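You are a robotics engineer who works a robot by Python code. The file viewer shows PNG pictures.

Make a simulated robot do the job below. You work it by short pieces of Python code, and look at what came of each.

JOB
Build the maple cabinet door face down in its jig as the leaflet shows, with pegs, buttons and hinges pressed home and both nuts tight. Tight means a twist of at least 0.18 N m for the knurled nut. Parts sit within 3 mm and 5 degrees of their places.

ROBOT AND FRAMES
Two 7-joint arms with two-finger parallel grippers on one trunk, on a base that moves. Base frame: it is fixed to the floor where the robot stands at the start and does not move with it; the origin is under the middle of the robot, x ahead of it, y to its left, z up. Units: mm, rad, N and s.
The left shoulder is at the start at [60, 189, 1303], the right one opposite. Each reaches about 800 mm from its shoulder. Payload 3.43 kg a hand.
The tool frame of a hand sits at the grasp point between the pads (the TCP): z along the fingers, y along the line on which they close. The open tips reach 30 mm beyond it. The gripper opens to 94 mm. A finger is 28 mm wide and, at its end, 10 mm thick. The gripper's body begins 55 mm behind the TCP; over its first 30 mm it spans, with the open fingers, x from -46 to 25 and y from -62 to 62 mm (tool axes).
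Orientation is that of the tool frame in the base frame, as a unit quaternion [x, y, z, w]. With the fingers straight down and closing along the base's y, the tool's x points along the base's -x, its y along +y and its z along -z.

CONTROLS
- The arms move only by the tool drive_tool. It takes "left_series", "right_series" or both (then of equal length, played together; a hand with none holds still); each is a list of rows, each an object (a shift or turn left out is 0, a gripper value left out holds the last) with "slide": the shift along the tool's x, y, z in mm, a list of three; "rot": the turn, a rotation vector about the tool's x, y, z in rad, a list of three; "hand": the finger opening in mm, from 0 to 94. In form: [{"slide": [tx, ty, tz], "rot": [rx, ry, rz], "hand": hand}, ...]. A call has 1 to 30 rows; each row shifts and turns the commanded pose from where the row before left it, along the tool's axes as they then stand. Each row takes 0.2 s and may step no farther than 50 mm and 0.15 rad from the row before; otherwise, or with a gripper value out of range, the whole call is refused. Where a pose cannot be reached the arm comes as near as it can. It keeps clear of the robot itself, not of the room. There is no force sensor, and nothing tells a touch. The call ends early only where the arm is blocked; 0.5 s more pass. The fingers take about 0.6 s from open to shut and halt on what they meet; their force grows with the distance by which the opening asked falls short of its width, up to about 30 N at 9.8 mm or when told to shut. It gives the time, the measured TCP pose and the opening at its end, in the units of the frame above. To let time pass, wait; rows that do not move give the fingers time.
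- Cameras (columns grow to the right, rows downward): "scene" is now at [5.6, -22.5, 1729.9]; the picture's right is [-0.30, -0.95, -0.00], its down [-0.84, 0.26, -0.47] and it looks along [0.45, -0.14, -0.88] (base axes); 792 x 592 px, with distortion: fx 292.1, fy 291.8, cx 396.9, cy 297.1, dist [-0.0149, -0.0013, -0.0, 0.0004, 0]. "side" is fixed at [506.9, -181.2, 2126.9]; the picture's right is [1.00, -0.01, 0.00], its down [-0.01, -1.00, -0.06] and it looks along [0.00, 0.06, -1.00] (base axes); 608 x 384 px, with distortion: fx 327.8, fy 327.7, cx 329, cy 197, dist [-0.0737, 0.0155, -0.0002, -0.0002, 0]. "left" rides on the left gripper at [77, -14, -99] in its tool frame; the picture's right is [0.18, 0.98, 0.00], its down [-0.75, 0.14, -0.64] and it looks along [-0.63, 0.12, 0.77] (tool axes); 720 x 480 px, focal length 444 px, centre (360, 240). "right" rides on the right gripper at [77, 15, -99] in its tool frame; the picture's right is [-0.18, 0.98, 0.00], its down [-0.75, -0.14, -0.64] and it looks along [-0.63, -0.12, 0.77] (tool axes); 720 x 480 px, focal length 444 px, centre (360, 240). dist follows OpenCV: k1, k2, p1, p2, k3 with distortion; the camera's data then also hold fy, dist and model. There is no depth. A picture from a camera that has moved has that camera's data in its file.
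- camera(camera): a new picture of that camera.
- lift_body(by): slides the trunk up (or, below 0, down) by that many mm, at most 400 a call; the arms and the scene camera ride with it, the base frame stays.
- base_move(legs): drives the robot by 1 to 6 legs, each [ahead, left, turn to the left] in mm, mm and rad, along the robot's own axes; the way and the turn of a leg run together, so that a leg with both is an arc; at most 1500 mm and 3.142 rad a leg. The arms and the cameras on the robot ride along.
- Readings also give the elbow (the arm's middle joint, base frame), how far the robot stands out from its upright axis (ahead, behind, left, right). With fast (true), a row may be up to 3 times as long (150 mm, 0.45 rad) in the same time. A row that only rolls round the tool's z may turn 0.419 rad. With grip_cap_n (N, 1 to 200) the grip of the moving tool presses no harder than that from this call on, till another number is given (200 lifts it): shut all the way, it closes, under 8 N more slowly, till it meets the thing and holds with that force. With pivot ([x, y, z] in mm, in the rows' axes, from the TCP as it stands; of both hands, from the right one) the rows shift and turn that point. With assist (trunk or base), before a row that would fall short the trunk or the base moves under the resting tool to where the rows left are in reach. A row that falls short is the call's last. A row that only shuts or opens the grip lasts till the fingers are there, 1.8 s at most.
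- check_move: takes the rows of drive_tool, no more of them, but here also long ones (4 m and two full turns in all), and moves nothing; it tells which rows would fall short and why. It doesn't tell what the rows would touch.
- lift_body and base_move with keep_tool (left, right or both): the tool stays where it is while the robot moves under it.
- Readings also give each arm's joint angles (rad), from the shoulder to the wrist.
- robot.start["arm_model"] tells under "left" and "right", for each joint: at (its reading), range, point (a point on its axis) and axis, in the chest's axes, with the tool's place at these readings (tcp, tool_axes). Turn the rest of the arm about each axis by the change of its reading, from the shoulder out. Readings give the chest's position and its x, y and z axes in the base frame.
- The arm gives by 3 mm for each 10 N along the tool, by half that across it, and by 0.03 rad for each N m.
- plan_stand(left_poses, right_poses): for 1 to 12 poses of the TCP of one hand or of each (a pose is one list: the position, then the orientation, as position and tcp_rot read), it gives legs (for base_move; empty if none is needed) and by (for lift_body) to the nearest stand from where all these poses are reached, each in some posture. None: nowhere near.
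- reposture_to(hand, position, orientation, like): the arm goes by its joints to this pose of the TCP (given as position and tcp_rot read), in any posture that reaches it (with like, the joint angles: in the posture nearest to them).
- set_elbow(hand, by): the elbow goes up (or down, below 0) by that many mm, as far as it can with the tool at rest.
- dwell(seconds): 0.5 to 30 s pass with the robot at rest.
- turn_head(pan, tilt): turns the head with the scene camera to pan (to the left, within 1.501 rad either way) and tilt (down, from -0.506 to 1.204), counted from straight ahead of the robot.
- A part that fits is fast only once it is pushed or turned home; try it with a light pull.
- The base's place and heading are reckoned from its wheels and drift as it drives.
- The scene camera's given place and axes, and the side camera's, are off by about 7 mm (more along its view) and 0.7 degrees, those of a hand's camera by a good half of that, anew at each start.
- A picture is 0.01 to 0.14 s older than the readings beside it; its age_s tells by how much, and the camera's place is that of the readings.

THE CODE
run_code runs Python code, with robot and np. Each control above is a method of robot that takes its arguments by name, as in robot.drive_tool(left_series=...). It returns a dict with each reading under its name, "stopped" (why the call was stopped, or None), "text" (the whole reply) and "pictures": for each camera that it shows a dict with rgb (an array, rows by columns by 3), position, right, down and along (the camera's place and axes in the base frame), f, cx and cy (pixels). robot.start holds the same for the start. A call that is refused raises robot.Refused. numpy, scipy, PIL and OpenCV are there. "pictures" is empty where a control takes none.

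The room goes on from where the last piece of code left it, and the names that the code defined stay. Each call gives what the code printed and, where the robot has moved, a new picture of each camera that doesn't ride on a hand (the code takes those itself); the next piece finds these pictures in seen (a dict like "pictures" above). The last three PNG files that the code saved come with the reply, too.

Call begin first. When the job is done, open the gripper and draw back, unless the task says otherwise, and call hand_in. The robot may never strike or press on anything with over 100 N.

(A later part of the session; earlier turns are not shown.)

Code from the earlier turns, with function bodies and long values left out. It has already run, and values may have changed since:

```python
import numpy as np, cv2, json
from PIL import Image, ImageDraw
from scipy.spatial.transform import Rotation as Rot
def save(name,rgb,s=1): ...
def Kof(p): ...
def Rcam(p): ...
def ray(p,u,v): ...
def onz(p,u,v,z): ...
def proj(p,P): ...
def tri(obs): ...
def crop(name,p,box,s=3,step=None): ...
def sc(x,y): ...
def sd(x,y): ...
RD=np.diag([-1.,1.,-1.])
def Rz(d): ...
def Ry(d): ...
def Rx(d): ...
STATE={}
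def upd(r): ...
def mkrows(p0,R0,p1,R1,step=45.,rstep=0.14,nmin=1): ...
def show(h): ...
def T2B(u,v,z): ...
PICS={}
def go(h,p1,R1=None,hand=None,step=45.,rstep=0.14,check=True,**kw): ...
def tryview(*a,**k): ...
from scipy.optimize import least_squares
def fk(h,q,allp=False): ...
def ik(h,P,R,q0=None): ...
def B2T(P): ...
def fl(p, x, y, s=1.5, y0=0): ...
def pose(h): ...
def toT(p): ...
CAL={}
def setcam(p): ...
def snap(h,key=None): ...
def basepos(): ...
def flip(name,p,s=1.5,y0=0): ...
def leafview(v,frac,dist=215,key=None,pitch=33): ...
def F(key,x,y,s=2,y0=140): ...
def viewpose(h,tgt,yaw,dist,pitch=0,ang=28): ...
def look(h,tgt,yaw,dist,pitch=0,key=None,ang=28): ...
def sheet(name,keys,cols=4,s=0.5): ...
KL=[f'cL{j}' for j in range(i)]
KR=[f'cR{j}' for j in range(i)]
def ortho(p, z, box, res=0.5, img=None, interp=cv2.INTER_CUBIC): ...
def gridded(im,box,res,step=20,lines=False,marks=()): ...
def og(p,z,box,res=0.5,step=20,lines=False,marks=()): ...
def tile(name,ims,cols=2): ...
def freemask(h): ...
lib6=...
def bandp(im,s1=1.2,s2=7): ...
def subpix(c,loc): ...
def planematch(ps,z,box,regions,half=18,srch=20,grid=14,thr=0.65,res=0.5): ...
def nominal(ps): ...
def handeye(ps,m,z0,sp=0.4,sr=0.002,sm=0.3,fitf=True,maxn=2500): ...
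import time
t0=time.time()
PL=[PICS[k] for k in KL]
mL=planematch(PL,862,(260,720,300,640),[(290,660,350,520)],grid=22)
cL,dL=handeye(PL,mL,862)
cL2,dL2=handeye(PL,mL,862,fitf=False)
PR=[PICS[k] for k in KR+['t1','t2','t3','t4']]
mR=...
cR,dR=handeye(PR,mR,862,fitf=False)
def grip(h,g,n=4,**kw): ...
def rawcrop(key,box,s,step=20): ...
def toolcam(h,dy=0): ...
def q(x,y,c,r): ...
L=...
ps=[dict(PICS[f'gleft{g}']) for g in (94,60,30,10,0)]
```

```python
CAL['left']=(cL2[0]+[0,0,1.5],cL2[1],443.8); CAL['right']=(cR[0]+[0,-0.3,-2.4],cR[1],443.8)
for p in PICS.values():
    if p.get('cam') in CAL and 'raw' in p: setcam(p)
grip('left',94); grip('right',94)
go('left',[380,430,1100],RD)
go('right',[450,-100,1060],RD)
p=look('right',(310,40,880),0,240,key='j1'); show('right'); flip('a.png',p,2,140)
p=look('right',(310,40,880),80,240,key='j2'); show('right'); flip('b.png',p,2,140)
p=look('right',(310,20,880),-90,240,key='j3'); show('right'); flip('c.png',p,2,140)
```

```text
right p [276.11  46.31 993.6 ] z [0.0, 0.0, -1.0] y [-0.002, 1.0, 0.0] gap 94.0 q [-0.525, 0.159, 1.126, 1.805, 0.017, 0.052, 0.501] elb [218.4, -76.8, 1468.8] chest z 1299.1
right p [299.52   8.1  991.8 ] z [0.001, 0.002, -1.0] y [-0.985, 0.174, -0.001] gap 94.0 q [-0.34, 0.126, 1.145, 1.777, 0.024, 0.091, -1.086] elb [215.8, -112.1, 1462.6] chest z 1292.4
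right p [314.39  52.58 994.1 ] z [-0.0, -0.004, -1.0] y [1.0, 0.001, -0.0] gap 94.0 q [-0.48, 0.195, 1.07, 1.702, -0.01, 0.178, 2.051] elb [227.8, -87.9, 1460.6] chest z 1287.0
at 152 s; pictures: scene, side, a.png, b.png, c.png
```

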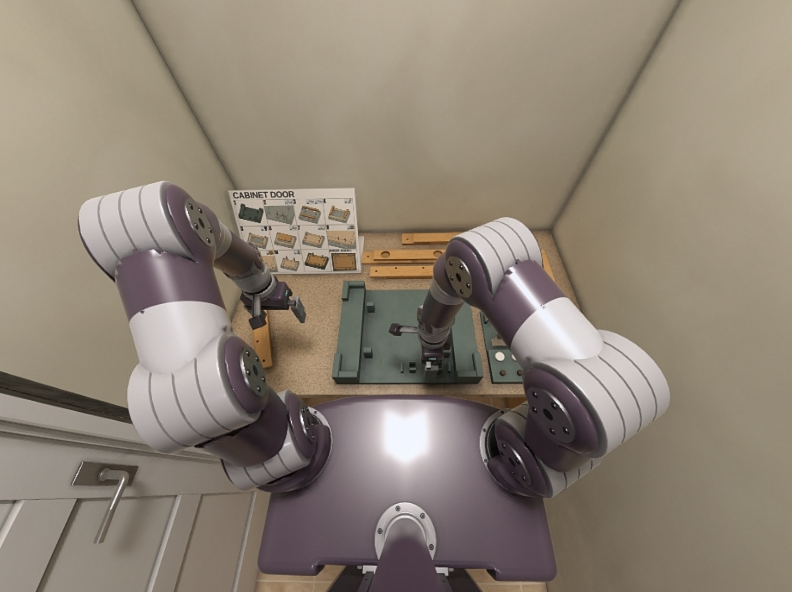

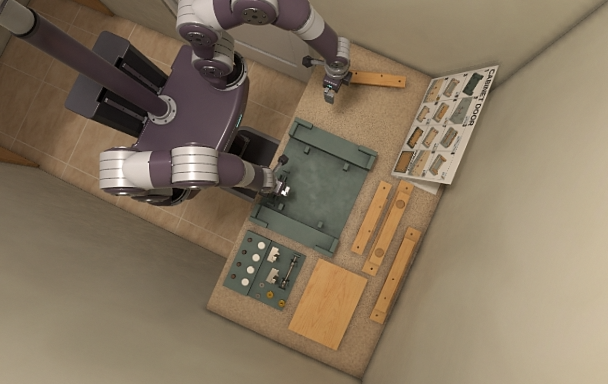

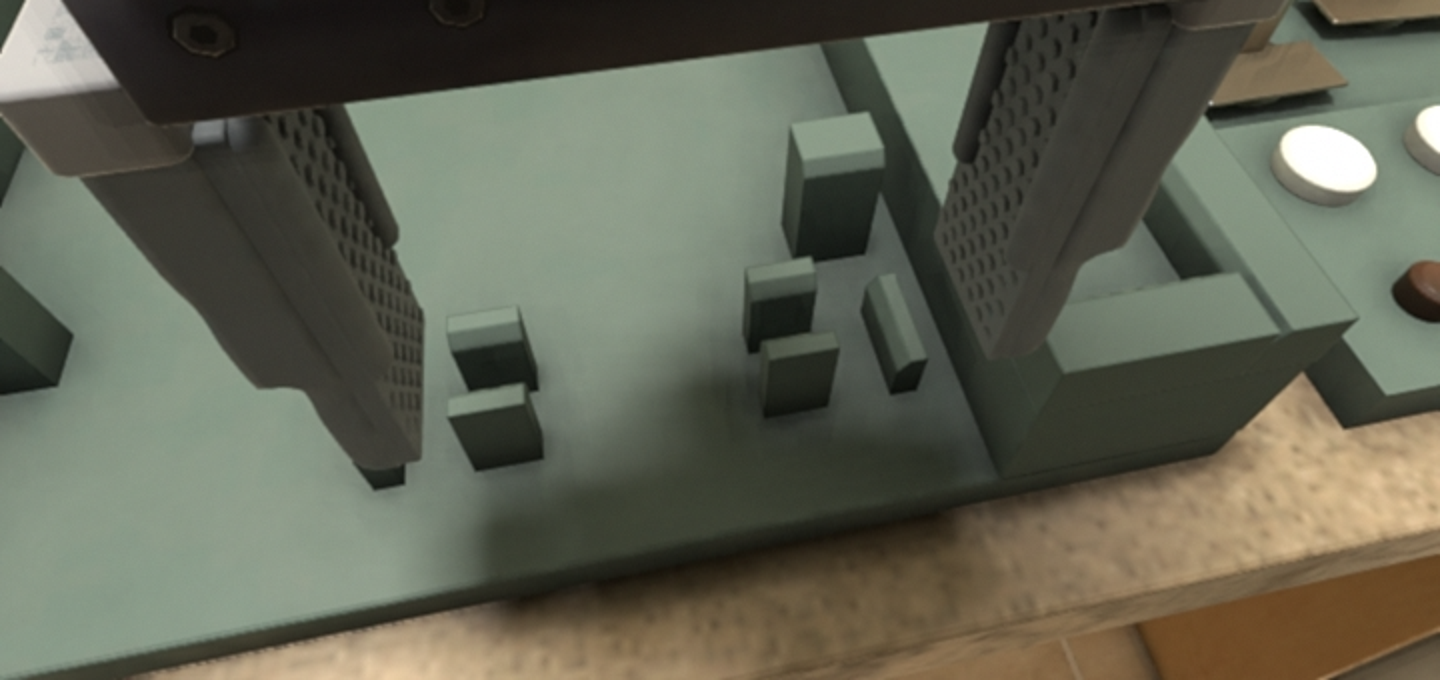

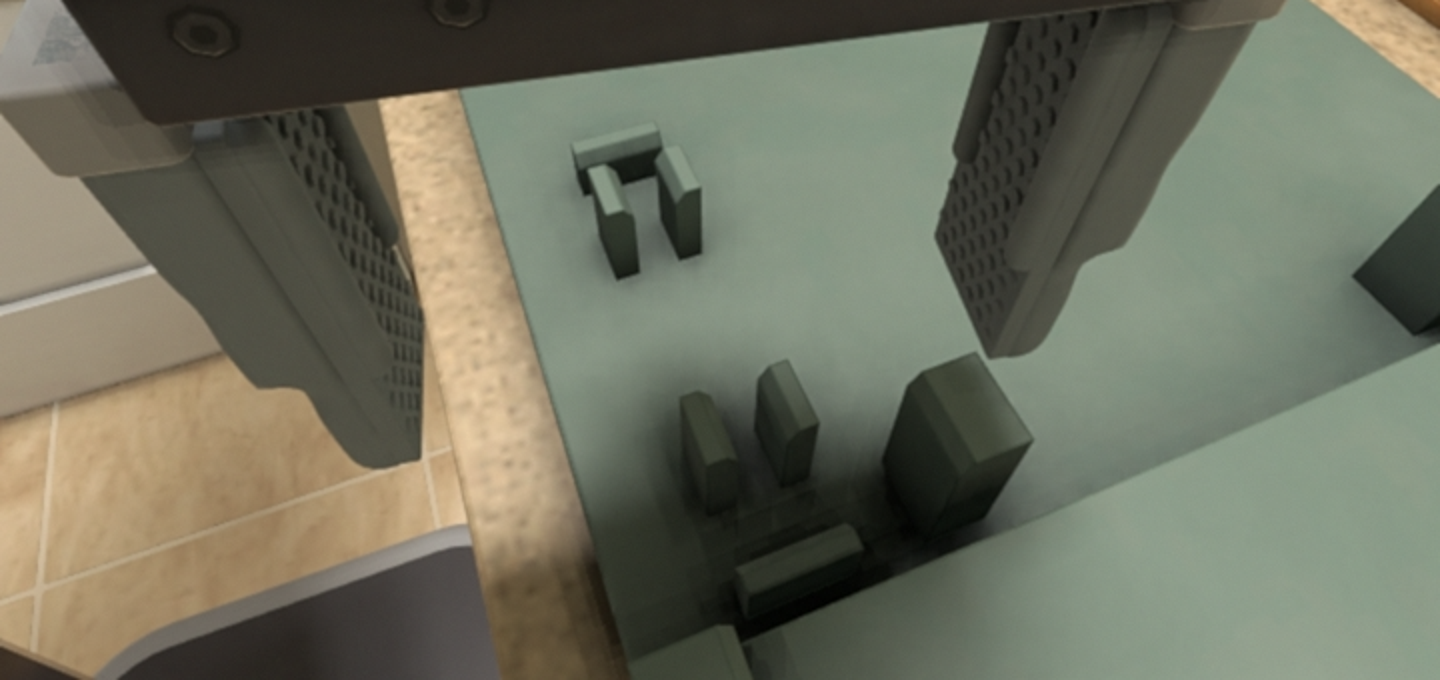

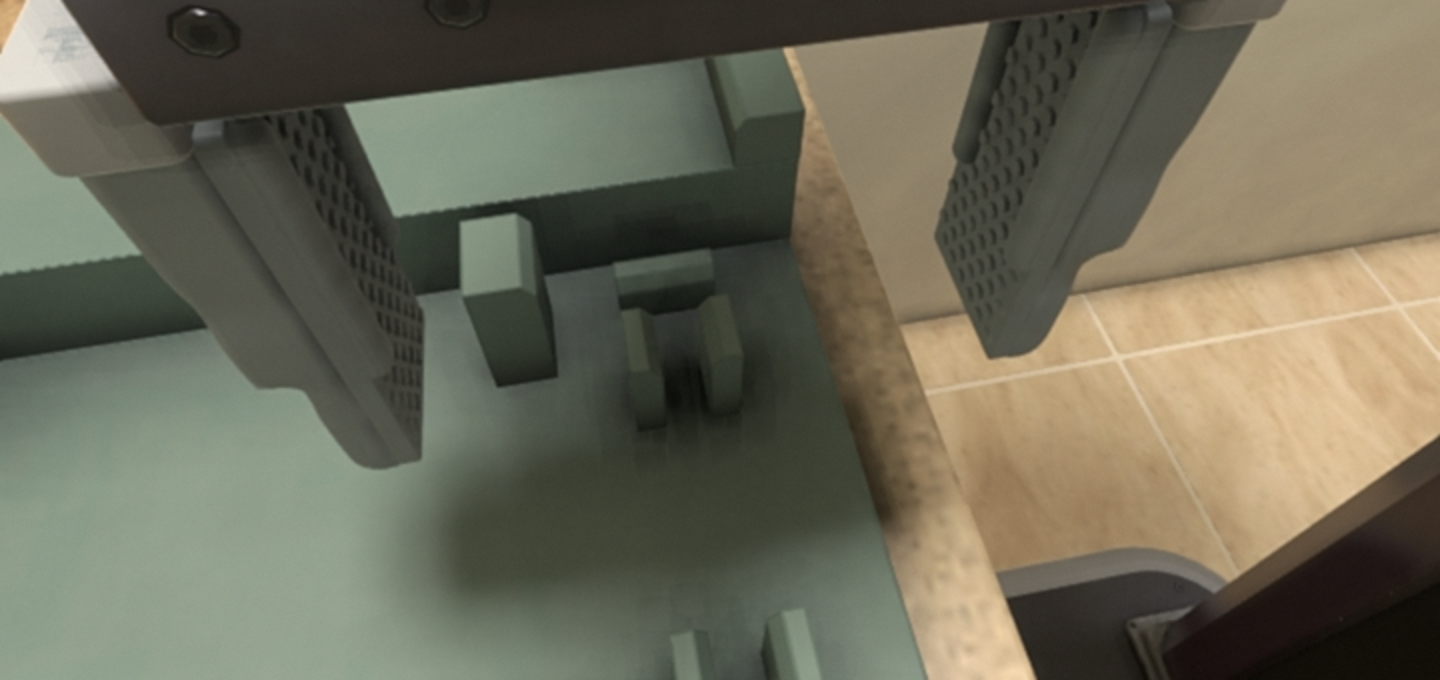

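```python
def T(**k):
    for n,o in k.items():
        X,e=tri(o); print(n,X,e)
T(post_top_farL=[F('j1',791,124),F('j2',975,353),F('j3',462,296)],
  post_top_farR=[F('j1',869,113),F('j2',1033,440),F('j3',460,222)],
  post_top_nearR=[F('j1',882,147),F('j2',978,467),F('j3',516,214)],
  Lnear_bot_nearR=[F('j1',543,457),F('j2',620,278)],
  Lfar_bot_nearR=[F('j1',538,389),F('j2',681,259)],
  Lnear_top_nearR=[F('j1',528,393),F('j2',606,213),F('j3',806,610)],
  Lnear_top_nearL=[F('j1',449,410),F('j2',587,170)],
  Lfar_top_farR=[F('j1',518,307),F('j2',700,188),F('j3',671,636)],
  Rnear_top_nearR=[F('j1',837,346),F('j2',705,466),F('j3',728,295)],
  Rfar_top_farR=[F('j1',810,257),F('j2',818,421),F('j3',623,311)],
  Rend_top_farR=[F('j1',892,274),F('j2',863,548),F('j3',613,263)],
  Rend_top_nearR=[F('j1',926,358),F('j2',745,593),F('j3',709,250)],
  bed_bot=[F('j1',1001,476),F('j3',790,240)],
  wall_top=[F('j1',1063,373),F('j3',803,111)])
```

```text
post_top_farL [363.99   5.03 918.81] [0.15, 0.23, 0.33]
post_top_farR [364.02 -17.61 919.13] [0.3, 0.24, 0.52]
post_top_nearR [350.39 -17.85 918.71] [0.74, 0.51, 0.38]
Lnear_bot_nearR [300.98  85.5  872.4 ] [0.29, 0.29]
Lfar_bot_nearR [320.69  85.34 872.92] [0.08, 0.08]
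Lnear_top_nearR [300.22  84.67 906.06] [1.45, 0.61, 1.25]
Lnear_top_nearL [299.66 101.58 906.48] [0.73, 0.73]
Lfar_top_farR [327.25  85.01 904.31] [0.16, 0.1, 0.08]
Rnear_top_nearR [299.91   8.05 905.22] [0.64, 0.48, 0.25]
Rfar_top_farR [327.18   8.13 906.09] [0.24, 0.23, 0.22]
Rend_top_farR [327.65 -17.4  891.48] [0.8, 0.23, 0.65]
Rend_top_nearR [299.8  -16.97 891.8 ] [0.17, 0.3, 0.42]
bed_bot [271.99 -30.46 873.31] [0.58, 0.58]
wall_top [271.76 -30.02 929.54] [0.19, 0.19]
at 152 s; pictures: none, as the robot has not moved
```

```python
go('right',[330,0,1050],RD)
go('right',[450,-200,1050],RD)
p=look('right',(492,-212,895),0,215,key='h1',ang=25); show('right'); flip('a.png',p,2,140)
go('right',[450,-200,1020],RD)
p=look('right',(492,-212,895),-90,235,key='h2'); show('right'); flip('b.png',p,2,140)
p=look('right',(492,-212,895),-145,235,key='h3'); show('right'); flip('c.png',p,2,140)
```

```text
right p [ 480.25 -211.58  991.4 ] z [0.002, 0.0, -1.0] y [0.002, 1.0, 0.0] gap 94.0 q [0.321, 0.705, 0.71, 1.199, 0.0, 0.524, -0.328] elb [225.3, -277.4, 1413.5] chest z 1301.8
right p [ 495.   -179.04 1002.2 ] z [-0.006, -0.001, -1.0] y [1.0, 0.009, -0.006] gap 94.0 q [0.239, 0.703, 0.679, 1.196, -0.003, 0.567, 1.318] elb [239.0, -258.1, 1416.7] chest z 1301.8
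right p [ 518.61 -197.57 1004.  ] z [0.004, 0.005, -1.0] y [0.572, -0.82, -0.001] gap 94.0 q [0.269, 0.791, 0.609, 1.101, 0.01, 0.635, 2.248] elb [241.7, -272.9, 1403.2] chest z 1301.8
at 167 s; pictures: scene, side, a.png, b.png, c.png
```

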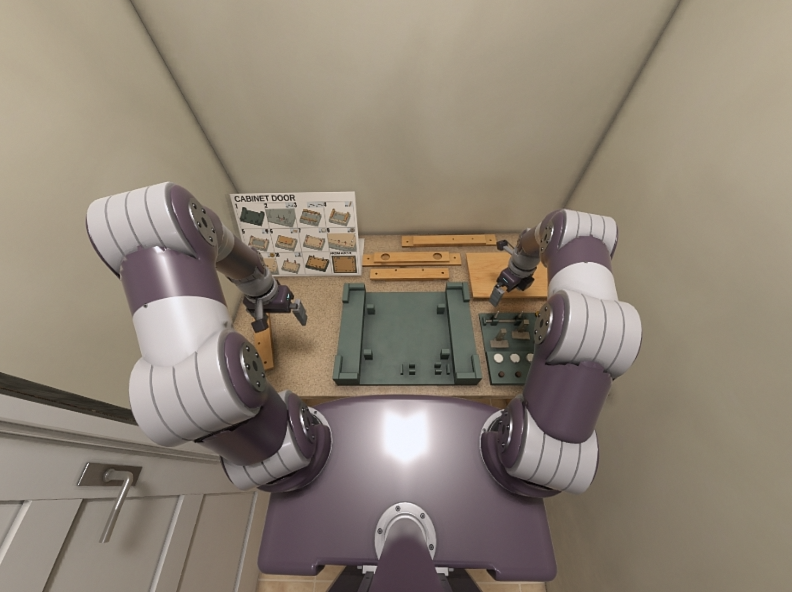

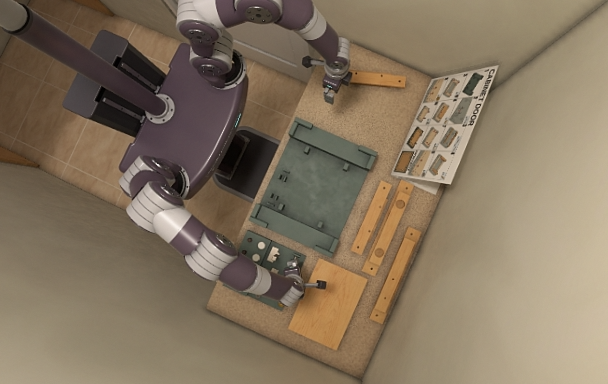

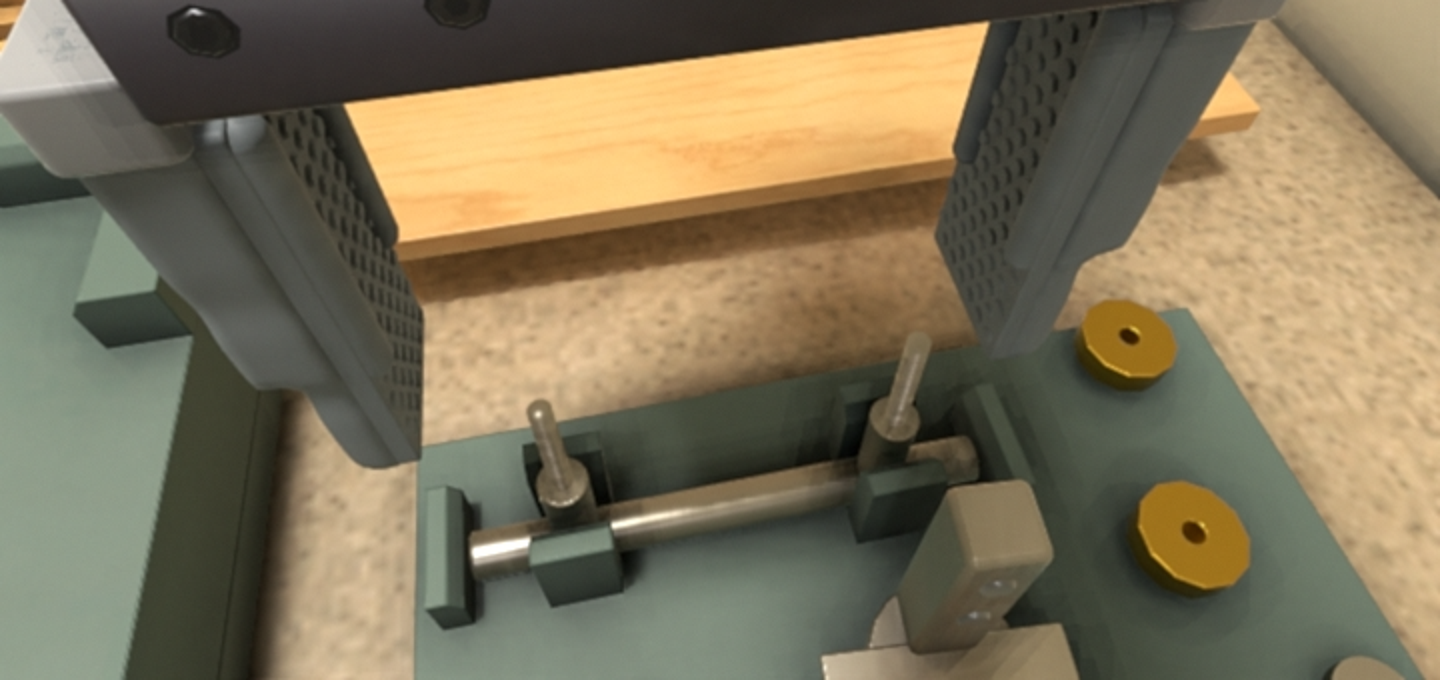

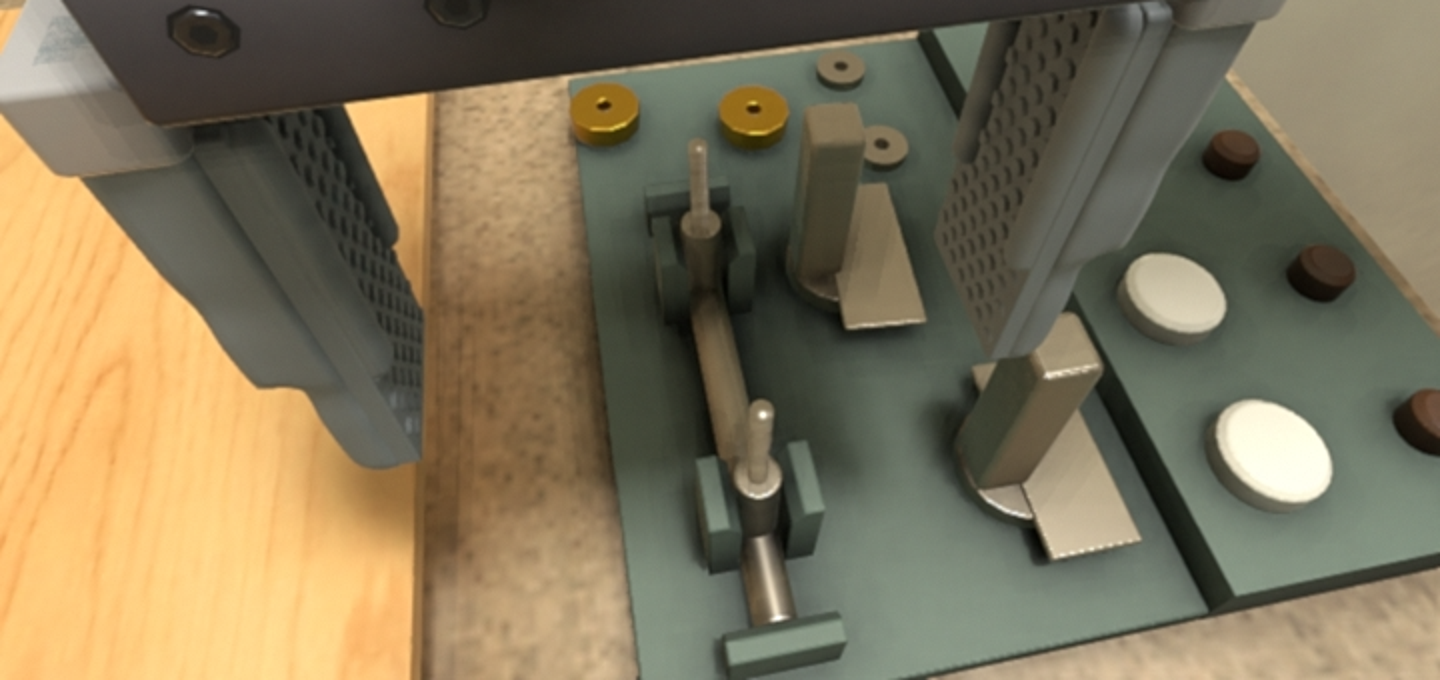

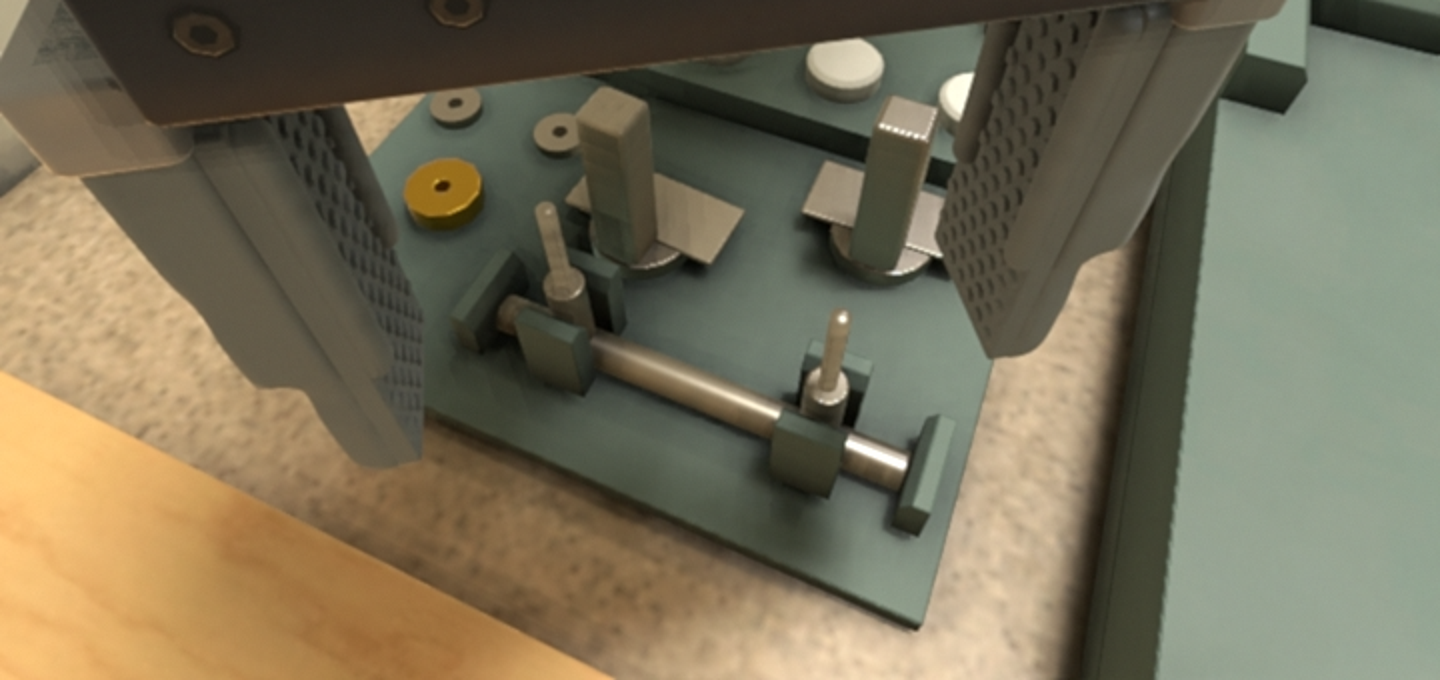

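```python
T(studL_tip=[F('h1',540,409),F('h2',762,409),F('h3',842,318)],
  studR_tip=[F('h1',919,342),F('h2',697,148),F('h3',545,210)],
  postL_top=[F('h1',562,482),F('h2',757,477),F('h3',826,386)],
  postR_top=[F('h1',894,418),F('h2',701,224),F('h3',565,285)],
  cradleL_near_botR=[F('h1',623,591),F('h3',862,423)],
  cradleL_near_botL=[F('h1',551,606),F('h2',812,555)],
  tray_corner=[F('h1',419,446),F('h3',918,624)],
  hingeR_top=[F('h1',1000,522),F('h2',833,123),F('h3',613,110)],
  hingeL_top=[F('h2',1060,345),F('h3',908,115)],
  nut1=[F('h1',1194,531),F('h2',753,108),F('h3',442,186)],
  nut2=[F('h1',1129,335),F('h2',603,104)],
  w1=[F('h2',881,144),F('h3',560,132)],w2=[F('h2',841,65),F('h3',456,103)],
  pan_topR=[F('h1',1258,111),F('cR0',597,234,1,0)],
  pan_topL=[F('h1',380,243),F('h2',413,600)])
```

```text
studL_tip [ 482.96 -179.72  937.1 ] [0.91, 0.75, 0.42]
studR_tip [ 483.06 -256.21  936.34] [1.02, 1.05, 0.21]
postL_top [ 482.47 -179.65  903.26] [0.69, 0.84, 0.21]
postR_top [ 482.47 -255.97  903.65] [0.95, 0.73, 0.38]
cradleL_near_botR [ 468.99 -179.06  863.17] [9.63, 9.63]
cradleL_near_botL [ 468.14 -170.81  866.73] [0.76, 0.76]
tray_corner [ 516.3  -139.75  867.28] [0.07, 0.07]
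hingeR_top [ 445.64 -257.74  936.65] [0.92, 0.47, 0.5]
hingeL_top [ 414.31 -183.43  935.75] [0.41, 0.41]
nut1 [ 451.24 -324.98  878.84] [0.85, 0.71, 0.19]
nut2 [ 504.45 -336.21  879.27] [0.57, 0.57]
w1 [ 406.63 -306.47  870.08] [0.07, 0.07]
w2 [ 409.55 -349.99  870.44] [0.1, 0.1]
pan_topR [ 554.06 -392.16  910.1 ] [1.0, 1.0]
pan_topL [ 546.37 -150.45  929.15] [9.02, 9.02]
at 167 s; pictures: none, as the robot has not moved
```

```python
lib7 = r'''
CMD={}
def sync(h): CMD[h]=pose(h)
def perr(h):
    p,R=pose(h);c,C=CMD[h];return p-c,Rot.from_matrix(R@C.T).as_rotvec()*1000
def send(rowsd,**kw):
    r=upd(robot.drive_tool(**{h+'_series':v for h,v in rowsd.items()},**kw))
    for h,rows in rowsd.items():
        p,R=CMD[h]
        for w in rows:
            p=p+R@np.array(w.get('slide',[0,0,0]),float);R=R@Rot.from_rotvec(w.get('rot',[0,0,0])).as_matrix()
        CMD[h]=(p,R)
    if r['stopped']:
        print('STOPPED',r['stopped'])
        for h in rowsd: sync(h)
        raise RuntimeError('stopped')
    return r
def go(h,p1=None,R1=None,hand=None,step=45.,rstep=0.14,check=True,pad=0,**kw):
    p0,R0=CMD[h]
    if R1 is None: R1=R0
    if p1 is None: p1=p0
    rows=mkrows(p0,R0,np.array(p1,float),R1,step,rstep)+[{} for i in range(pad)]
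    if hand is not None: rows[0]['hand']=float(hand)
    if check:
        c=robot.check_move(**{h+'_series':rows[:30]})
        if 'every row is in reach' not in c['text']:
            print('CHECK',c['text']); raise RuntimeError('unreachable')
    for i in range(0,len(rows),30): r=send({h:rows[i:i+30]},**kw)
    return r
def rel(h,d=(0,0,0),dR=None,step=10,**kw):
    p,R=CMD[h];return go(h,p+np.array(d,float),R if dR is None else dR@R,step=step,check=False,**kw)
def grip(h,g,n=4,**kw):
    send({h:[{'hand':float(g)}]+[{} for i in range(n-1)]},**kw); return STATE[h+'_finger_gap']
def rep(h,tag=''):
    e,r=perr(h);print(tag,h,'cmd',CMD[h][0],'err',e,'mrad',r.round(1),'gap',STATE[h+'_finger_gap'],'chest',STATE['chest position'][2])
'''
open('lib7.py','w').write(lib7); exec(lib7)
sync('left'); sync('right')
go('right',[482.7,-218,1020],Rz(-90)@RD); rep('right'); snap('right','m0')
for i,d in enumerate([(0,0,0),(0,0,0),(.5,0,0),(.5,0,0),(0,.5,0),(0,.5,0),(-1,-1,0),(0,0,-10),(0,0,10),(0,0,0)]):
    rel('right',d); rep('right',str(d)); snap('right',f'm{i+1}')
```

```text
right cmd [ 482.7 -218.  1020. ] err [ 1.61 -0.96 -0.2 ] mrad [-0.5 -4.4 -0.9] gap 94.0 chest 1301.8
(0, 0, 0) right cmd [ 482.7 -218.  1020. ] err [ 1.65 -0.83 -0.1 ] mrad [-2.2 -3.4 -3.6] gap 94.0 chest 1301.8
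(0, 0, 0) right cmd [ 482.7 -218.  1020. ] err [ 1.56 -0.87 -0.1 ] mrad [-2.2 -3.4 -6.4] gap 94.0 chest 1301.8
(0.5, 0, 0) right cmd [ 483.2 -218.  1020. ] err [ 1.15 -0.83 -0.2 ] mrad [-2.2 -3.4 -6.4] gap 94.0 chest 1301.8
(0.5, 0, 0) right cmd [ 483.7 -218.  1020. ] err [ 0.61 -0.73 -0.1 ] mrad [-2.2 -3.4 -6.4] gap 94.0 chest 1301.8
(0, 0.5, 0) right cmd [ 483.7 -217.5 1020. ] err [ 2.61  0.89 -0.2 ] mrad [-2.2 -3.4 -6.4] gap 94.0 chest 1301.8
(0, 0.5, 0) right cmd [ 483.7 -217.  1020. ] err [ 2.56  0.48 -0.2 ] mrad [-2.2 -3.4 -6.4] gap 94.0 chest 1301.8
(-1, -1, 0) right cmd [ 482.7 -218.  1020. ] err [ 1.74 -1.01 -0.4 ] mrad [-2.2 -3.4 -6.4] gap 94.0 chest 1301.8
(0, 0, -10) right cmd [ 482.7 -218.  1010. ] err [ 2.94  0.21 -1.6 ] mrad [-2.2 -3.4 -6.4] gap 94.0 chest 1301.8
(0, 0, 10) right cmd [ 482.7 -218.  1020. ] err [2.54 0.35 0.5 ] mrad [-2.2 -3.4 -6.4] gap 94.0 chest 1301.8
(0, 0, 0) right cmd [ 482.7 -218.  1020. ] err [2.32 0.36 0.4 ] mrad [-2.2 -3.4 -6.4] gap 94.0 chest 1301.8
at 174 s; pictures: scene, side
```

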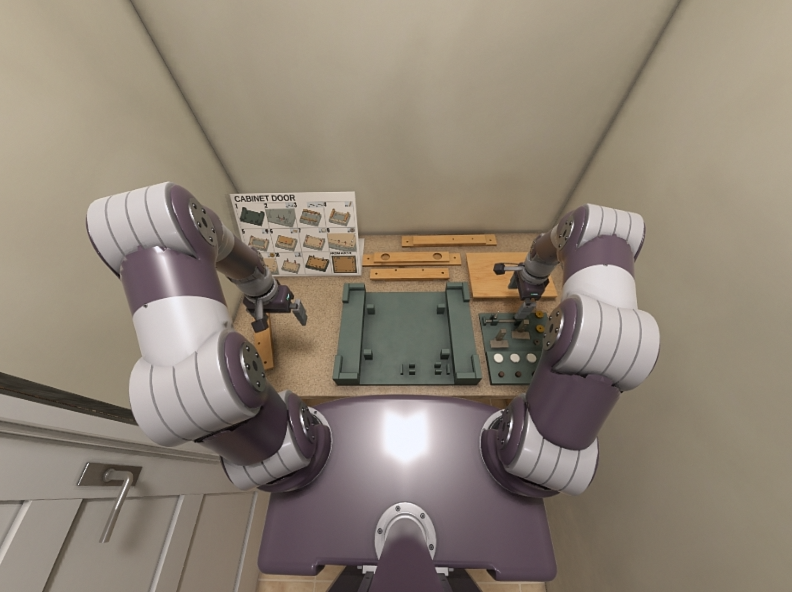

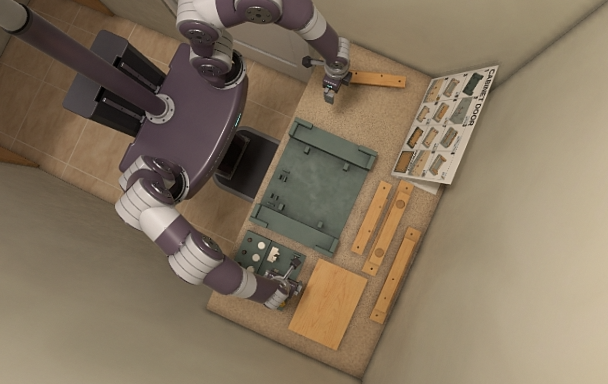

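```python
def oshift(pa,pb,z,box,res=0.25,m=24,same=True):
    A=bandp(ortho(pa,z,box,res),1.5,12);B=bandp(ortho(pa if same else pb,z,box,res,img=pb['rgb']),1.5,12)
    c=cv2.matchTemplate(B,A[m:-m,m:-m],cv2.TM_CCOEFF_NORMED);_,mx,_,loc=cv2.minMaxLoc(c);s=subpix(c,loc)
    if s is None: return None
    return np.array([(s[1]-m)*res,(s[0]-m)*res]),mx
for i in range(11):
    p=PICS[f'm{i}']
    print(i,'nut',oshift(PICS['m0'],p,878,(425,525,-360,-300)),'table',oshift(PICS['m0'],p,857,(515,552,-330,-200)),'read',p['tp']-PICS['m0']['tp'])
flip('a.png',PICS['m0'],1.5)
```

```text
0 nut (array([ 0., -0.], dtype=float32), 1.0) table (array([-0., -0.], dtype=float32), 1.0) read [0. 0. 0.]
1 nut (array([-0.31,  0.03], dtype=float32), 0.9913024306297302) table (array([-0.19, -0.07], dtype=float32), 0.9750950932502747) read [0.05 0.13 0.1 ]
2 nut (array([-0.57, -0.01], dtype=float32), 0.9877721667289734) table (array([-0.35, -0.15], dtype=float32), 0.9664516448974609) read [-0.04  0.09  0.1 ]
3 nut (array([-0.55,  0.02], dtype=float32), 0.9874529242515564) table (array([-0.34, -0.13], dtype=float32), 0.9665599465370178) read [0.05 0.13 0.  ]
4 nut (array([-0.59,  0.01], dtype=float32), 0.9866548180580139) table (array([-0.36, -0.14], dtype=float32), 0.9645704627037048) read [0.01 0.22 0.1 ]
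5 nut (array([-0.51,  0.38], dtype=float32), 0.9817793965339661) table (array([-0.31,  0.2 ], dtype=float32), 0.9700962901115417) read [2.   2.35 0.  ]
6 nut (array([-0.53,  0.85], dtype=float32), 0.9843109846115112) table (array([-0.29,  0.66], dtype=float32), 0.961089015007019) read [1.96 2.44 0.  ]
7 nut (array([-1.1, -0. ], dtype=float32), 0.9819613695144653) table (array([-0.81, -0.13], dtype=float32), 0.9618829488754272) read [ 0.13 -0.05 -0.2 ]
8 nut None table (array([-2.13,  4.6 ], dtype=float32), 0.6280651092529297) read [  1.34   1.16 -11.4 ]
9 nut (array([-0.84, -0.37], dtype=float32), 0.9785484075546265) table (array([-0.54, -0.4 ], dtype=float32), 0.9650670289993286) read [0.94 1.31 0.7 ]
10 nut (array([-1.07,  0.01], dtype=float32), 0.9839748740196228) table (array([-0.84, -0.17], dtype=float32), 0.9626567363739014) read [0.71 1.32 0.6 ]
at 174 s; pictures: a.png
```

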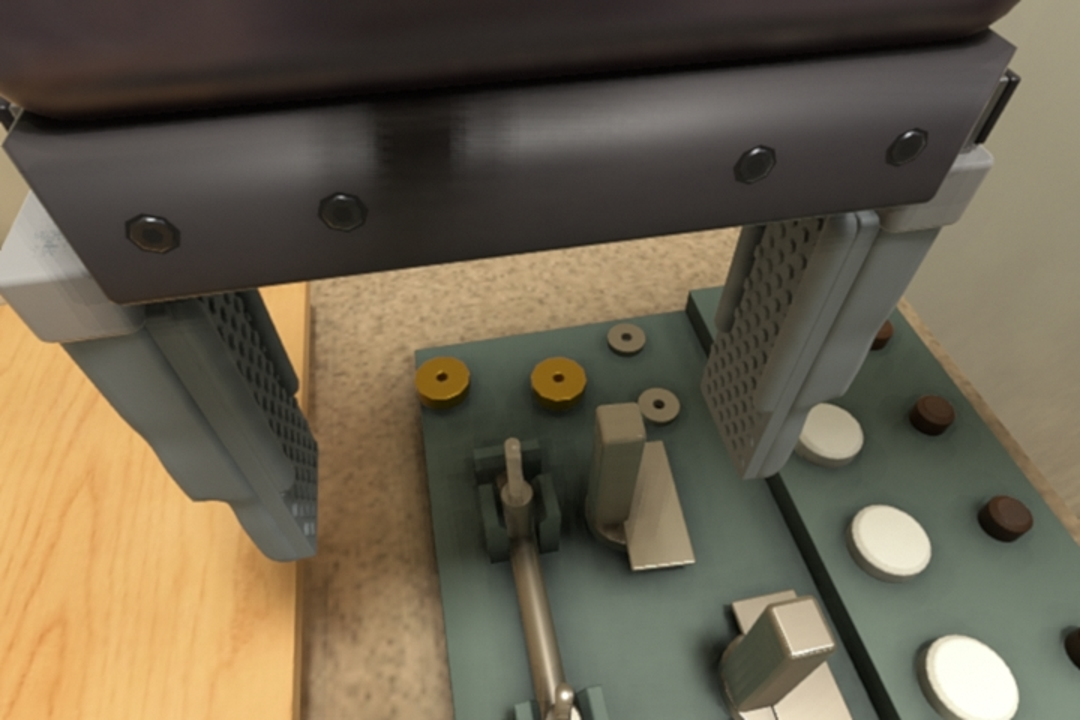

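```python
def overlay(p,pts=(),lines=(),box=None,s=2,flipit=True):
    im=Image.fromarray(p['rgb'])
    x0,y0,x1,y1=[int(a) for a in (box or (0,0,im.width,im.height))]
    im=im.crop((x0,y0,x1,y1)).resize((int((x1-x0)*s),int((y1-y0)*s)),Image.BICUBIC);d=ImageDraw.Draw(im)
    f=lambda P:(proj(p,P)-[x0,y0]+.5)*s-.5
    for P in pts:
        x,y=f(P)[0];d.line([(x-5,y),(x+5,y)],fill=(255,0,0));d.line([(x,y-5),(x,y+5)],fill=(255,0,0))
    for k,Lk in enumerate(lines):
        d.line([tuple(a) for a in f(Lk)],fill=[(0,0,255),(255,0,0),(0,200,0),(255,0,255)][k%4])
    a=np.array(im);return a[::-1,::-1] if flipit else a
def tipsdown(p,z,w=13.5):
    g=p['gap']/2;out=[]
    for s in(-1,1):
        L=[p['tp']+p['tR']@np.array([x+1.5,s*y,30]) for x,y in[(-w,g),(w,g),(w,g+10),(-w,g+10),(-w,g)]]
        out.append([[a[0],a[1],z] for a in L])
    return out
go('right',[481.5,-219,975],hand=28,pad=2); rep('right'); p=snap('right')
save('a.png',overlay(p,lines=tipsdown(p,870),box=(0,0,720,340)))
go('right',[481.5,-219,935],step=15); rep('right'); p=snap('right')
save('b.png',overlay(p,lines=tipsdown(p,870),box=(0,0,720,340)))
```

```text
right cmd [ 481.5 -219.   975. ] err [ 2.33  0.59 -2.  ] mrad [-1.7  1.1 -6.4] gap 27.7 chest 1301.8
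 right cmd [ 481.5 -219.   935. ] err [ 4.27 -0.27 -0.4 ] mrad [ 1.1  1.7 -6.4] gap 27.7 chest 1301.8
at 176 s; pictures: scene, side, a.png, b.png
```

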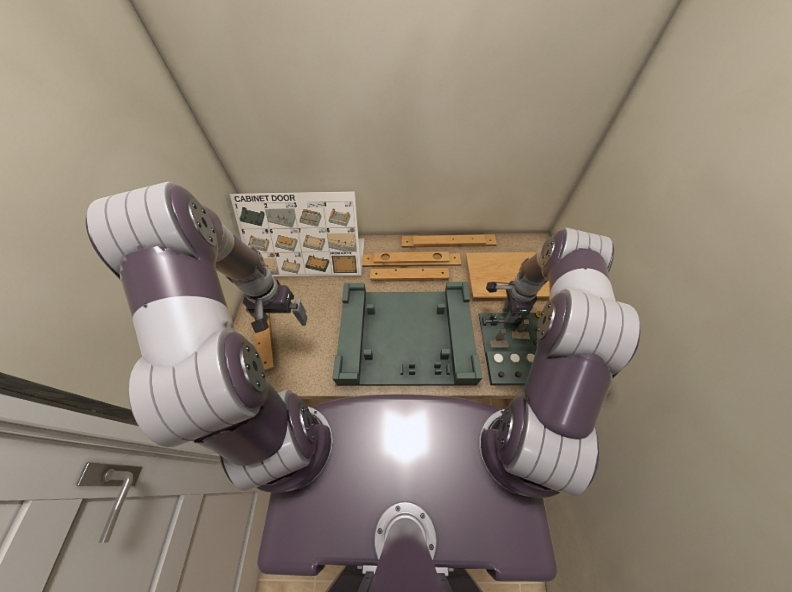

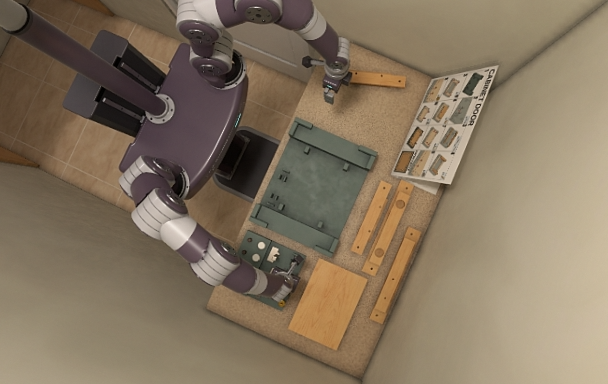

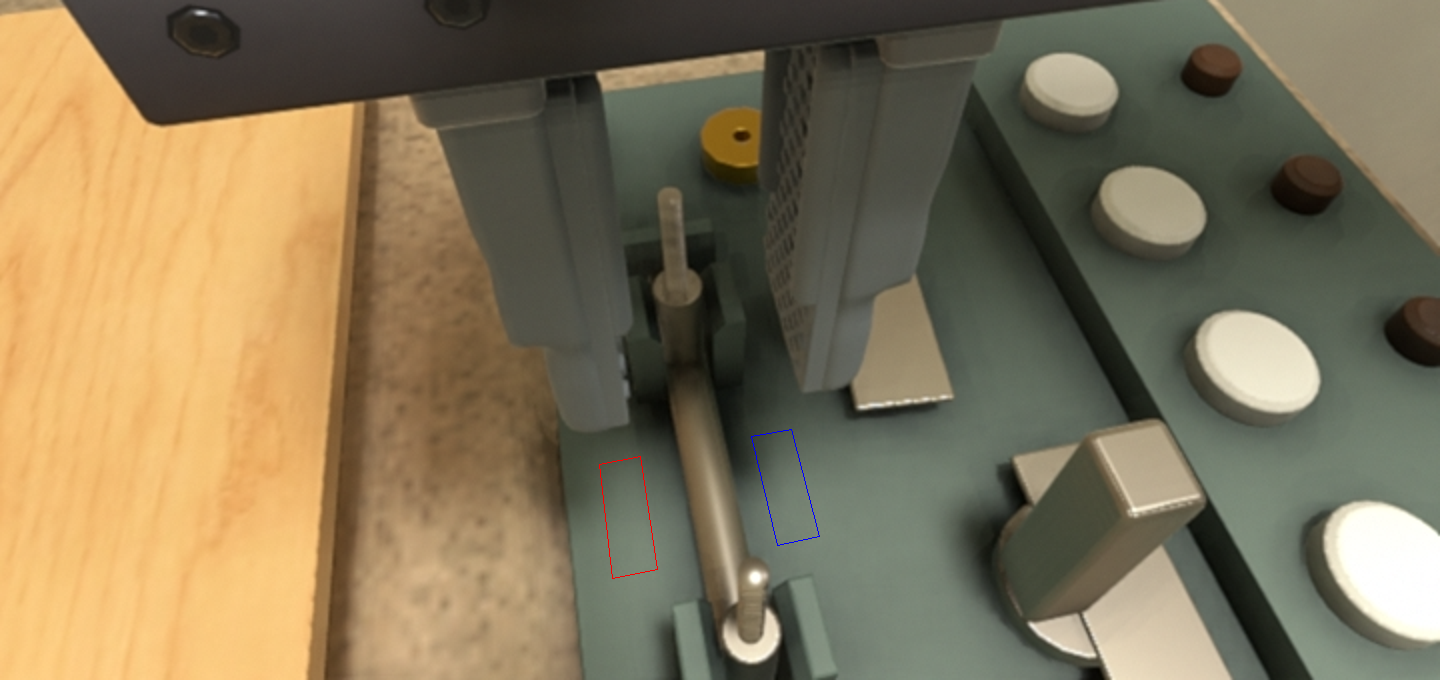

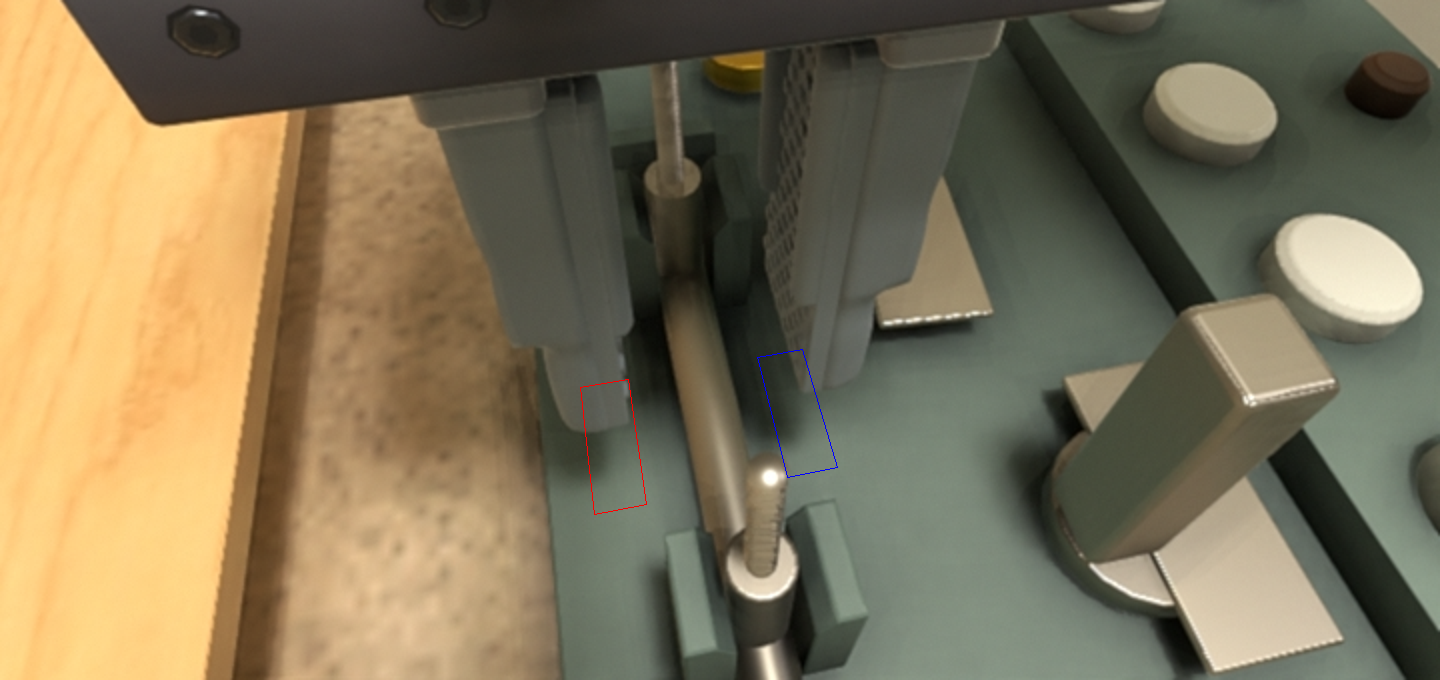

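```python
a=onz(*F(p,762,562),903.5); b=onz(*F(p,672,177),903.5); print(a,b,(a+b)/2,'tcp',p['tp'], np.linalg.norm(a-b))
c=(a+b)/2
d=c-p['tp']; d[2]=0; print(d)
rel('right',d); rep('right'); 
rel('right',(0,0,-25)); rep('right'); p=snap('right')
save('b.png',overlay(p,lines=tipsdown(p,870),box=(0,0,720,340)))
```

```text
[ 484.27 -179.35  903.5 ] [ 484.63 -255.71  903.5 ] [ 484.45 -217.53  903.5 ] tcp [ 485.77 -219.27  934.6 ] 76.35736793612452
[-1.32  1.74  0.  ]
 right cmd [ 480.18 -217.26  935.  ] err [ 2.1  -0.87 -0.2 ] mrad [ 0.  -0.  -6.4] gap 27.7 chest 1301.8
 right cmd [ 480.18 -217.26  910.  ] err [2.4  0.15 0.6 ] mrad [ 1.1  1.7 -6.4] gap 27.7 chest 1301.8
at 178 s; pictures: scene, side, b.png
```

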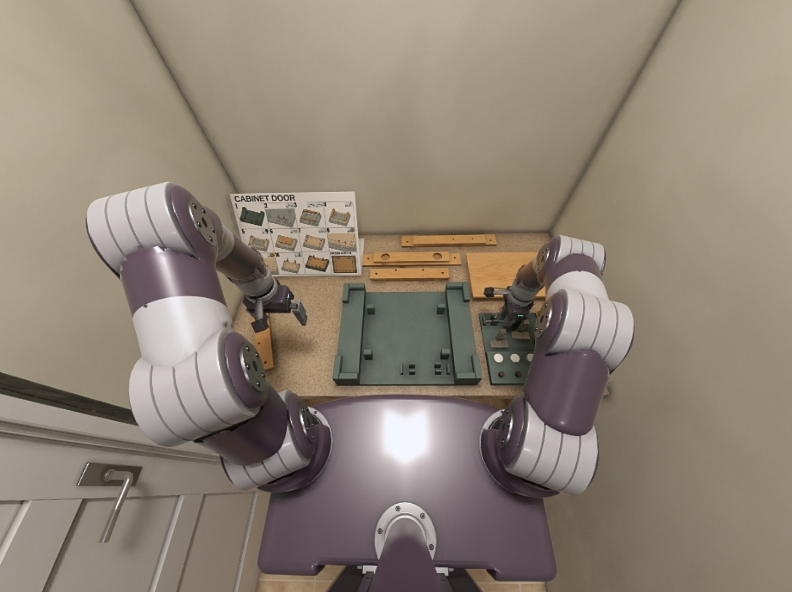

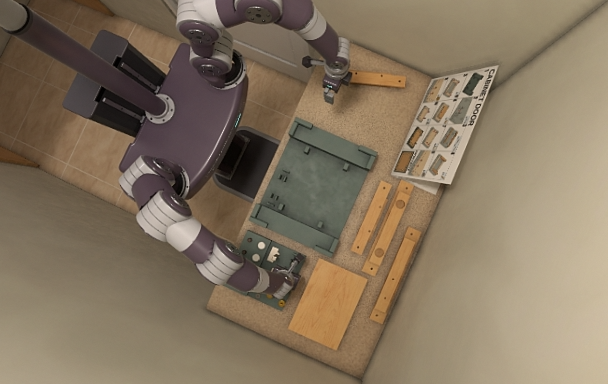

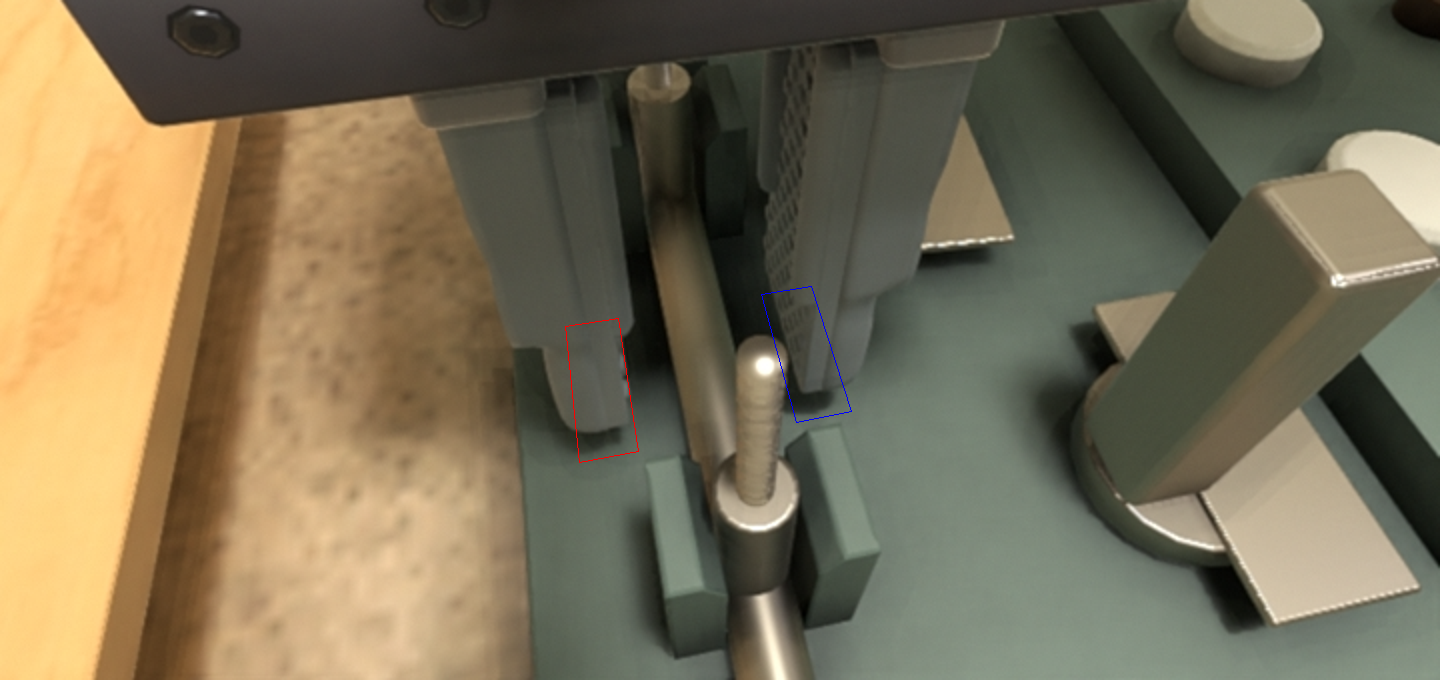

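```python
lib8 = r'''
LOG={'left':[],'right':[]}
def sync(h): CMD[h]=pose(h); LOG[h]=[]
def logp(h): LOG[h].append((CMD[h][0].copy(),CMD[h][1].copy(),*pose(h))); LOG[h]=LOG[h][-40:]
def refit(h,verbose=False):
    L=LOG[h]
    if len(L)<2: return
    c0=CMD[h][0];A=[];b=[]
    for k,(c,C,p,R) in enumerate(L):
        w=0.96**(len(L)-1-k);r=c-c0;S=np.array([[0,r[2],-r[1]],[-r[2],0,r[0]],[r[1],-r[0],0]])
        A.append(w*np.c_[np.eye(3),S]);b.append(w*(p-c))
        A.append(w*np.c_[np.zeros((3,3)),np.eye(3)]/0.004);b.append(w*Rot.from_matrix(R@C.T).as_rotvec()/0.004)
    x=np.linalg.lstsq(np.vstack(A),np.concatenate(b),rcond=None)[0];G=Rot.from_rotvec(x[3:]).as_matrix()
    f=lambda c,C:(c0+G@(c-c0)+x[:3],G@C)
    CMD[h]=f(*CMD[h]);LOG[h]=[(*f(c,C),p,R) for c,C,p,R in L]
    if verbose: print('refit',h,x[:3],x[3:]*1000)
def mv(h,p1=None,R1=None,**kw):
    "free-air move: also improves the estimate of the commanded pose"
    if p1 is None: p1=CMD[h][0]
    if R1 is None: R1=CMD[h][1]
    r=go(h,p1,R1,**kw);logp(h);refit(h);return r
def snap(h,key=None,blend=True):
    r=robot.camera(camera=h); p=toT(r['pictures'][h]); p['cam']=h
    if h in('left','right'):
        p['tp'],p['tR']=pose(h); p['mp'],p['mR']=pose(h); p['raw']=(p['position'].copy(),Rcam(p)); p['gap']=STATE[h+'_finger_gap']
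        p['cp'],p['cR']=CMD[h]
        if blend and len(LOG[h])>=4 and np.linalg.norm(p['cp']-p['mp'])<3: p['tp']=(p['mp']+p['cp'])/2
        setcam(p)
    if key: PICS[key]=p
    return p
def look(h,tgt,yaw,dist,pitch=0,key=None,ang=28):
    p,R=viewpose(h,tgt,yaw,dist,pitch,ang); mv(h,p,R,pad=2); return snap(h,key)
'''
open('lib8.py','w').write(lib8); exec(lib8)
rel('right',(0,0,-11),step=6); rep('right')
print(grip('right',0,n=6)); rep('right')
rel('right',(0,0,40),step=10); rep('right'); logp('right')
mv('right',CMD['right'][0]+[0,0,50]); rep('right')
p=snap('right','hh'); flip('a.png',p,2,140)
```

```text
right cmd [ 480.18 -217.26  899.  ] err [ 3.14 -1.94  0.2 ] mrad [ 1.1  1.7 -6.4] gap 27.7 chest 1301.8
10.3
 right cmd [ 480.18 -217.26  899.  ] err [ 1.67 -0.19 -0.4 ] mrad [ 2.2  3.4 -3.6] gap 10.3 chest 1301.8
 right cmd [ 480.18 -217.26  939.  ] err [ 2.51 -0.57  1.  ] mrad [ 2.2  3.4 -6.4] gap 10.3 chest 1301.8
 right cmd [ 482.6  -217.    989.64] err [-0.22  0.79 -0.34] mrad [-1.  -0.2  0. ] gap 10.3 chest 1301.7
at 183 s; pictures: scene, side, a.png
```

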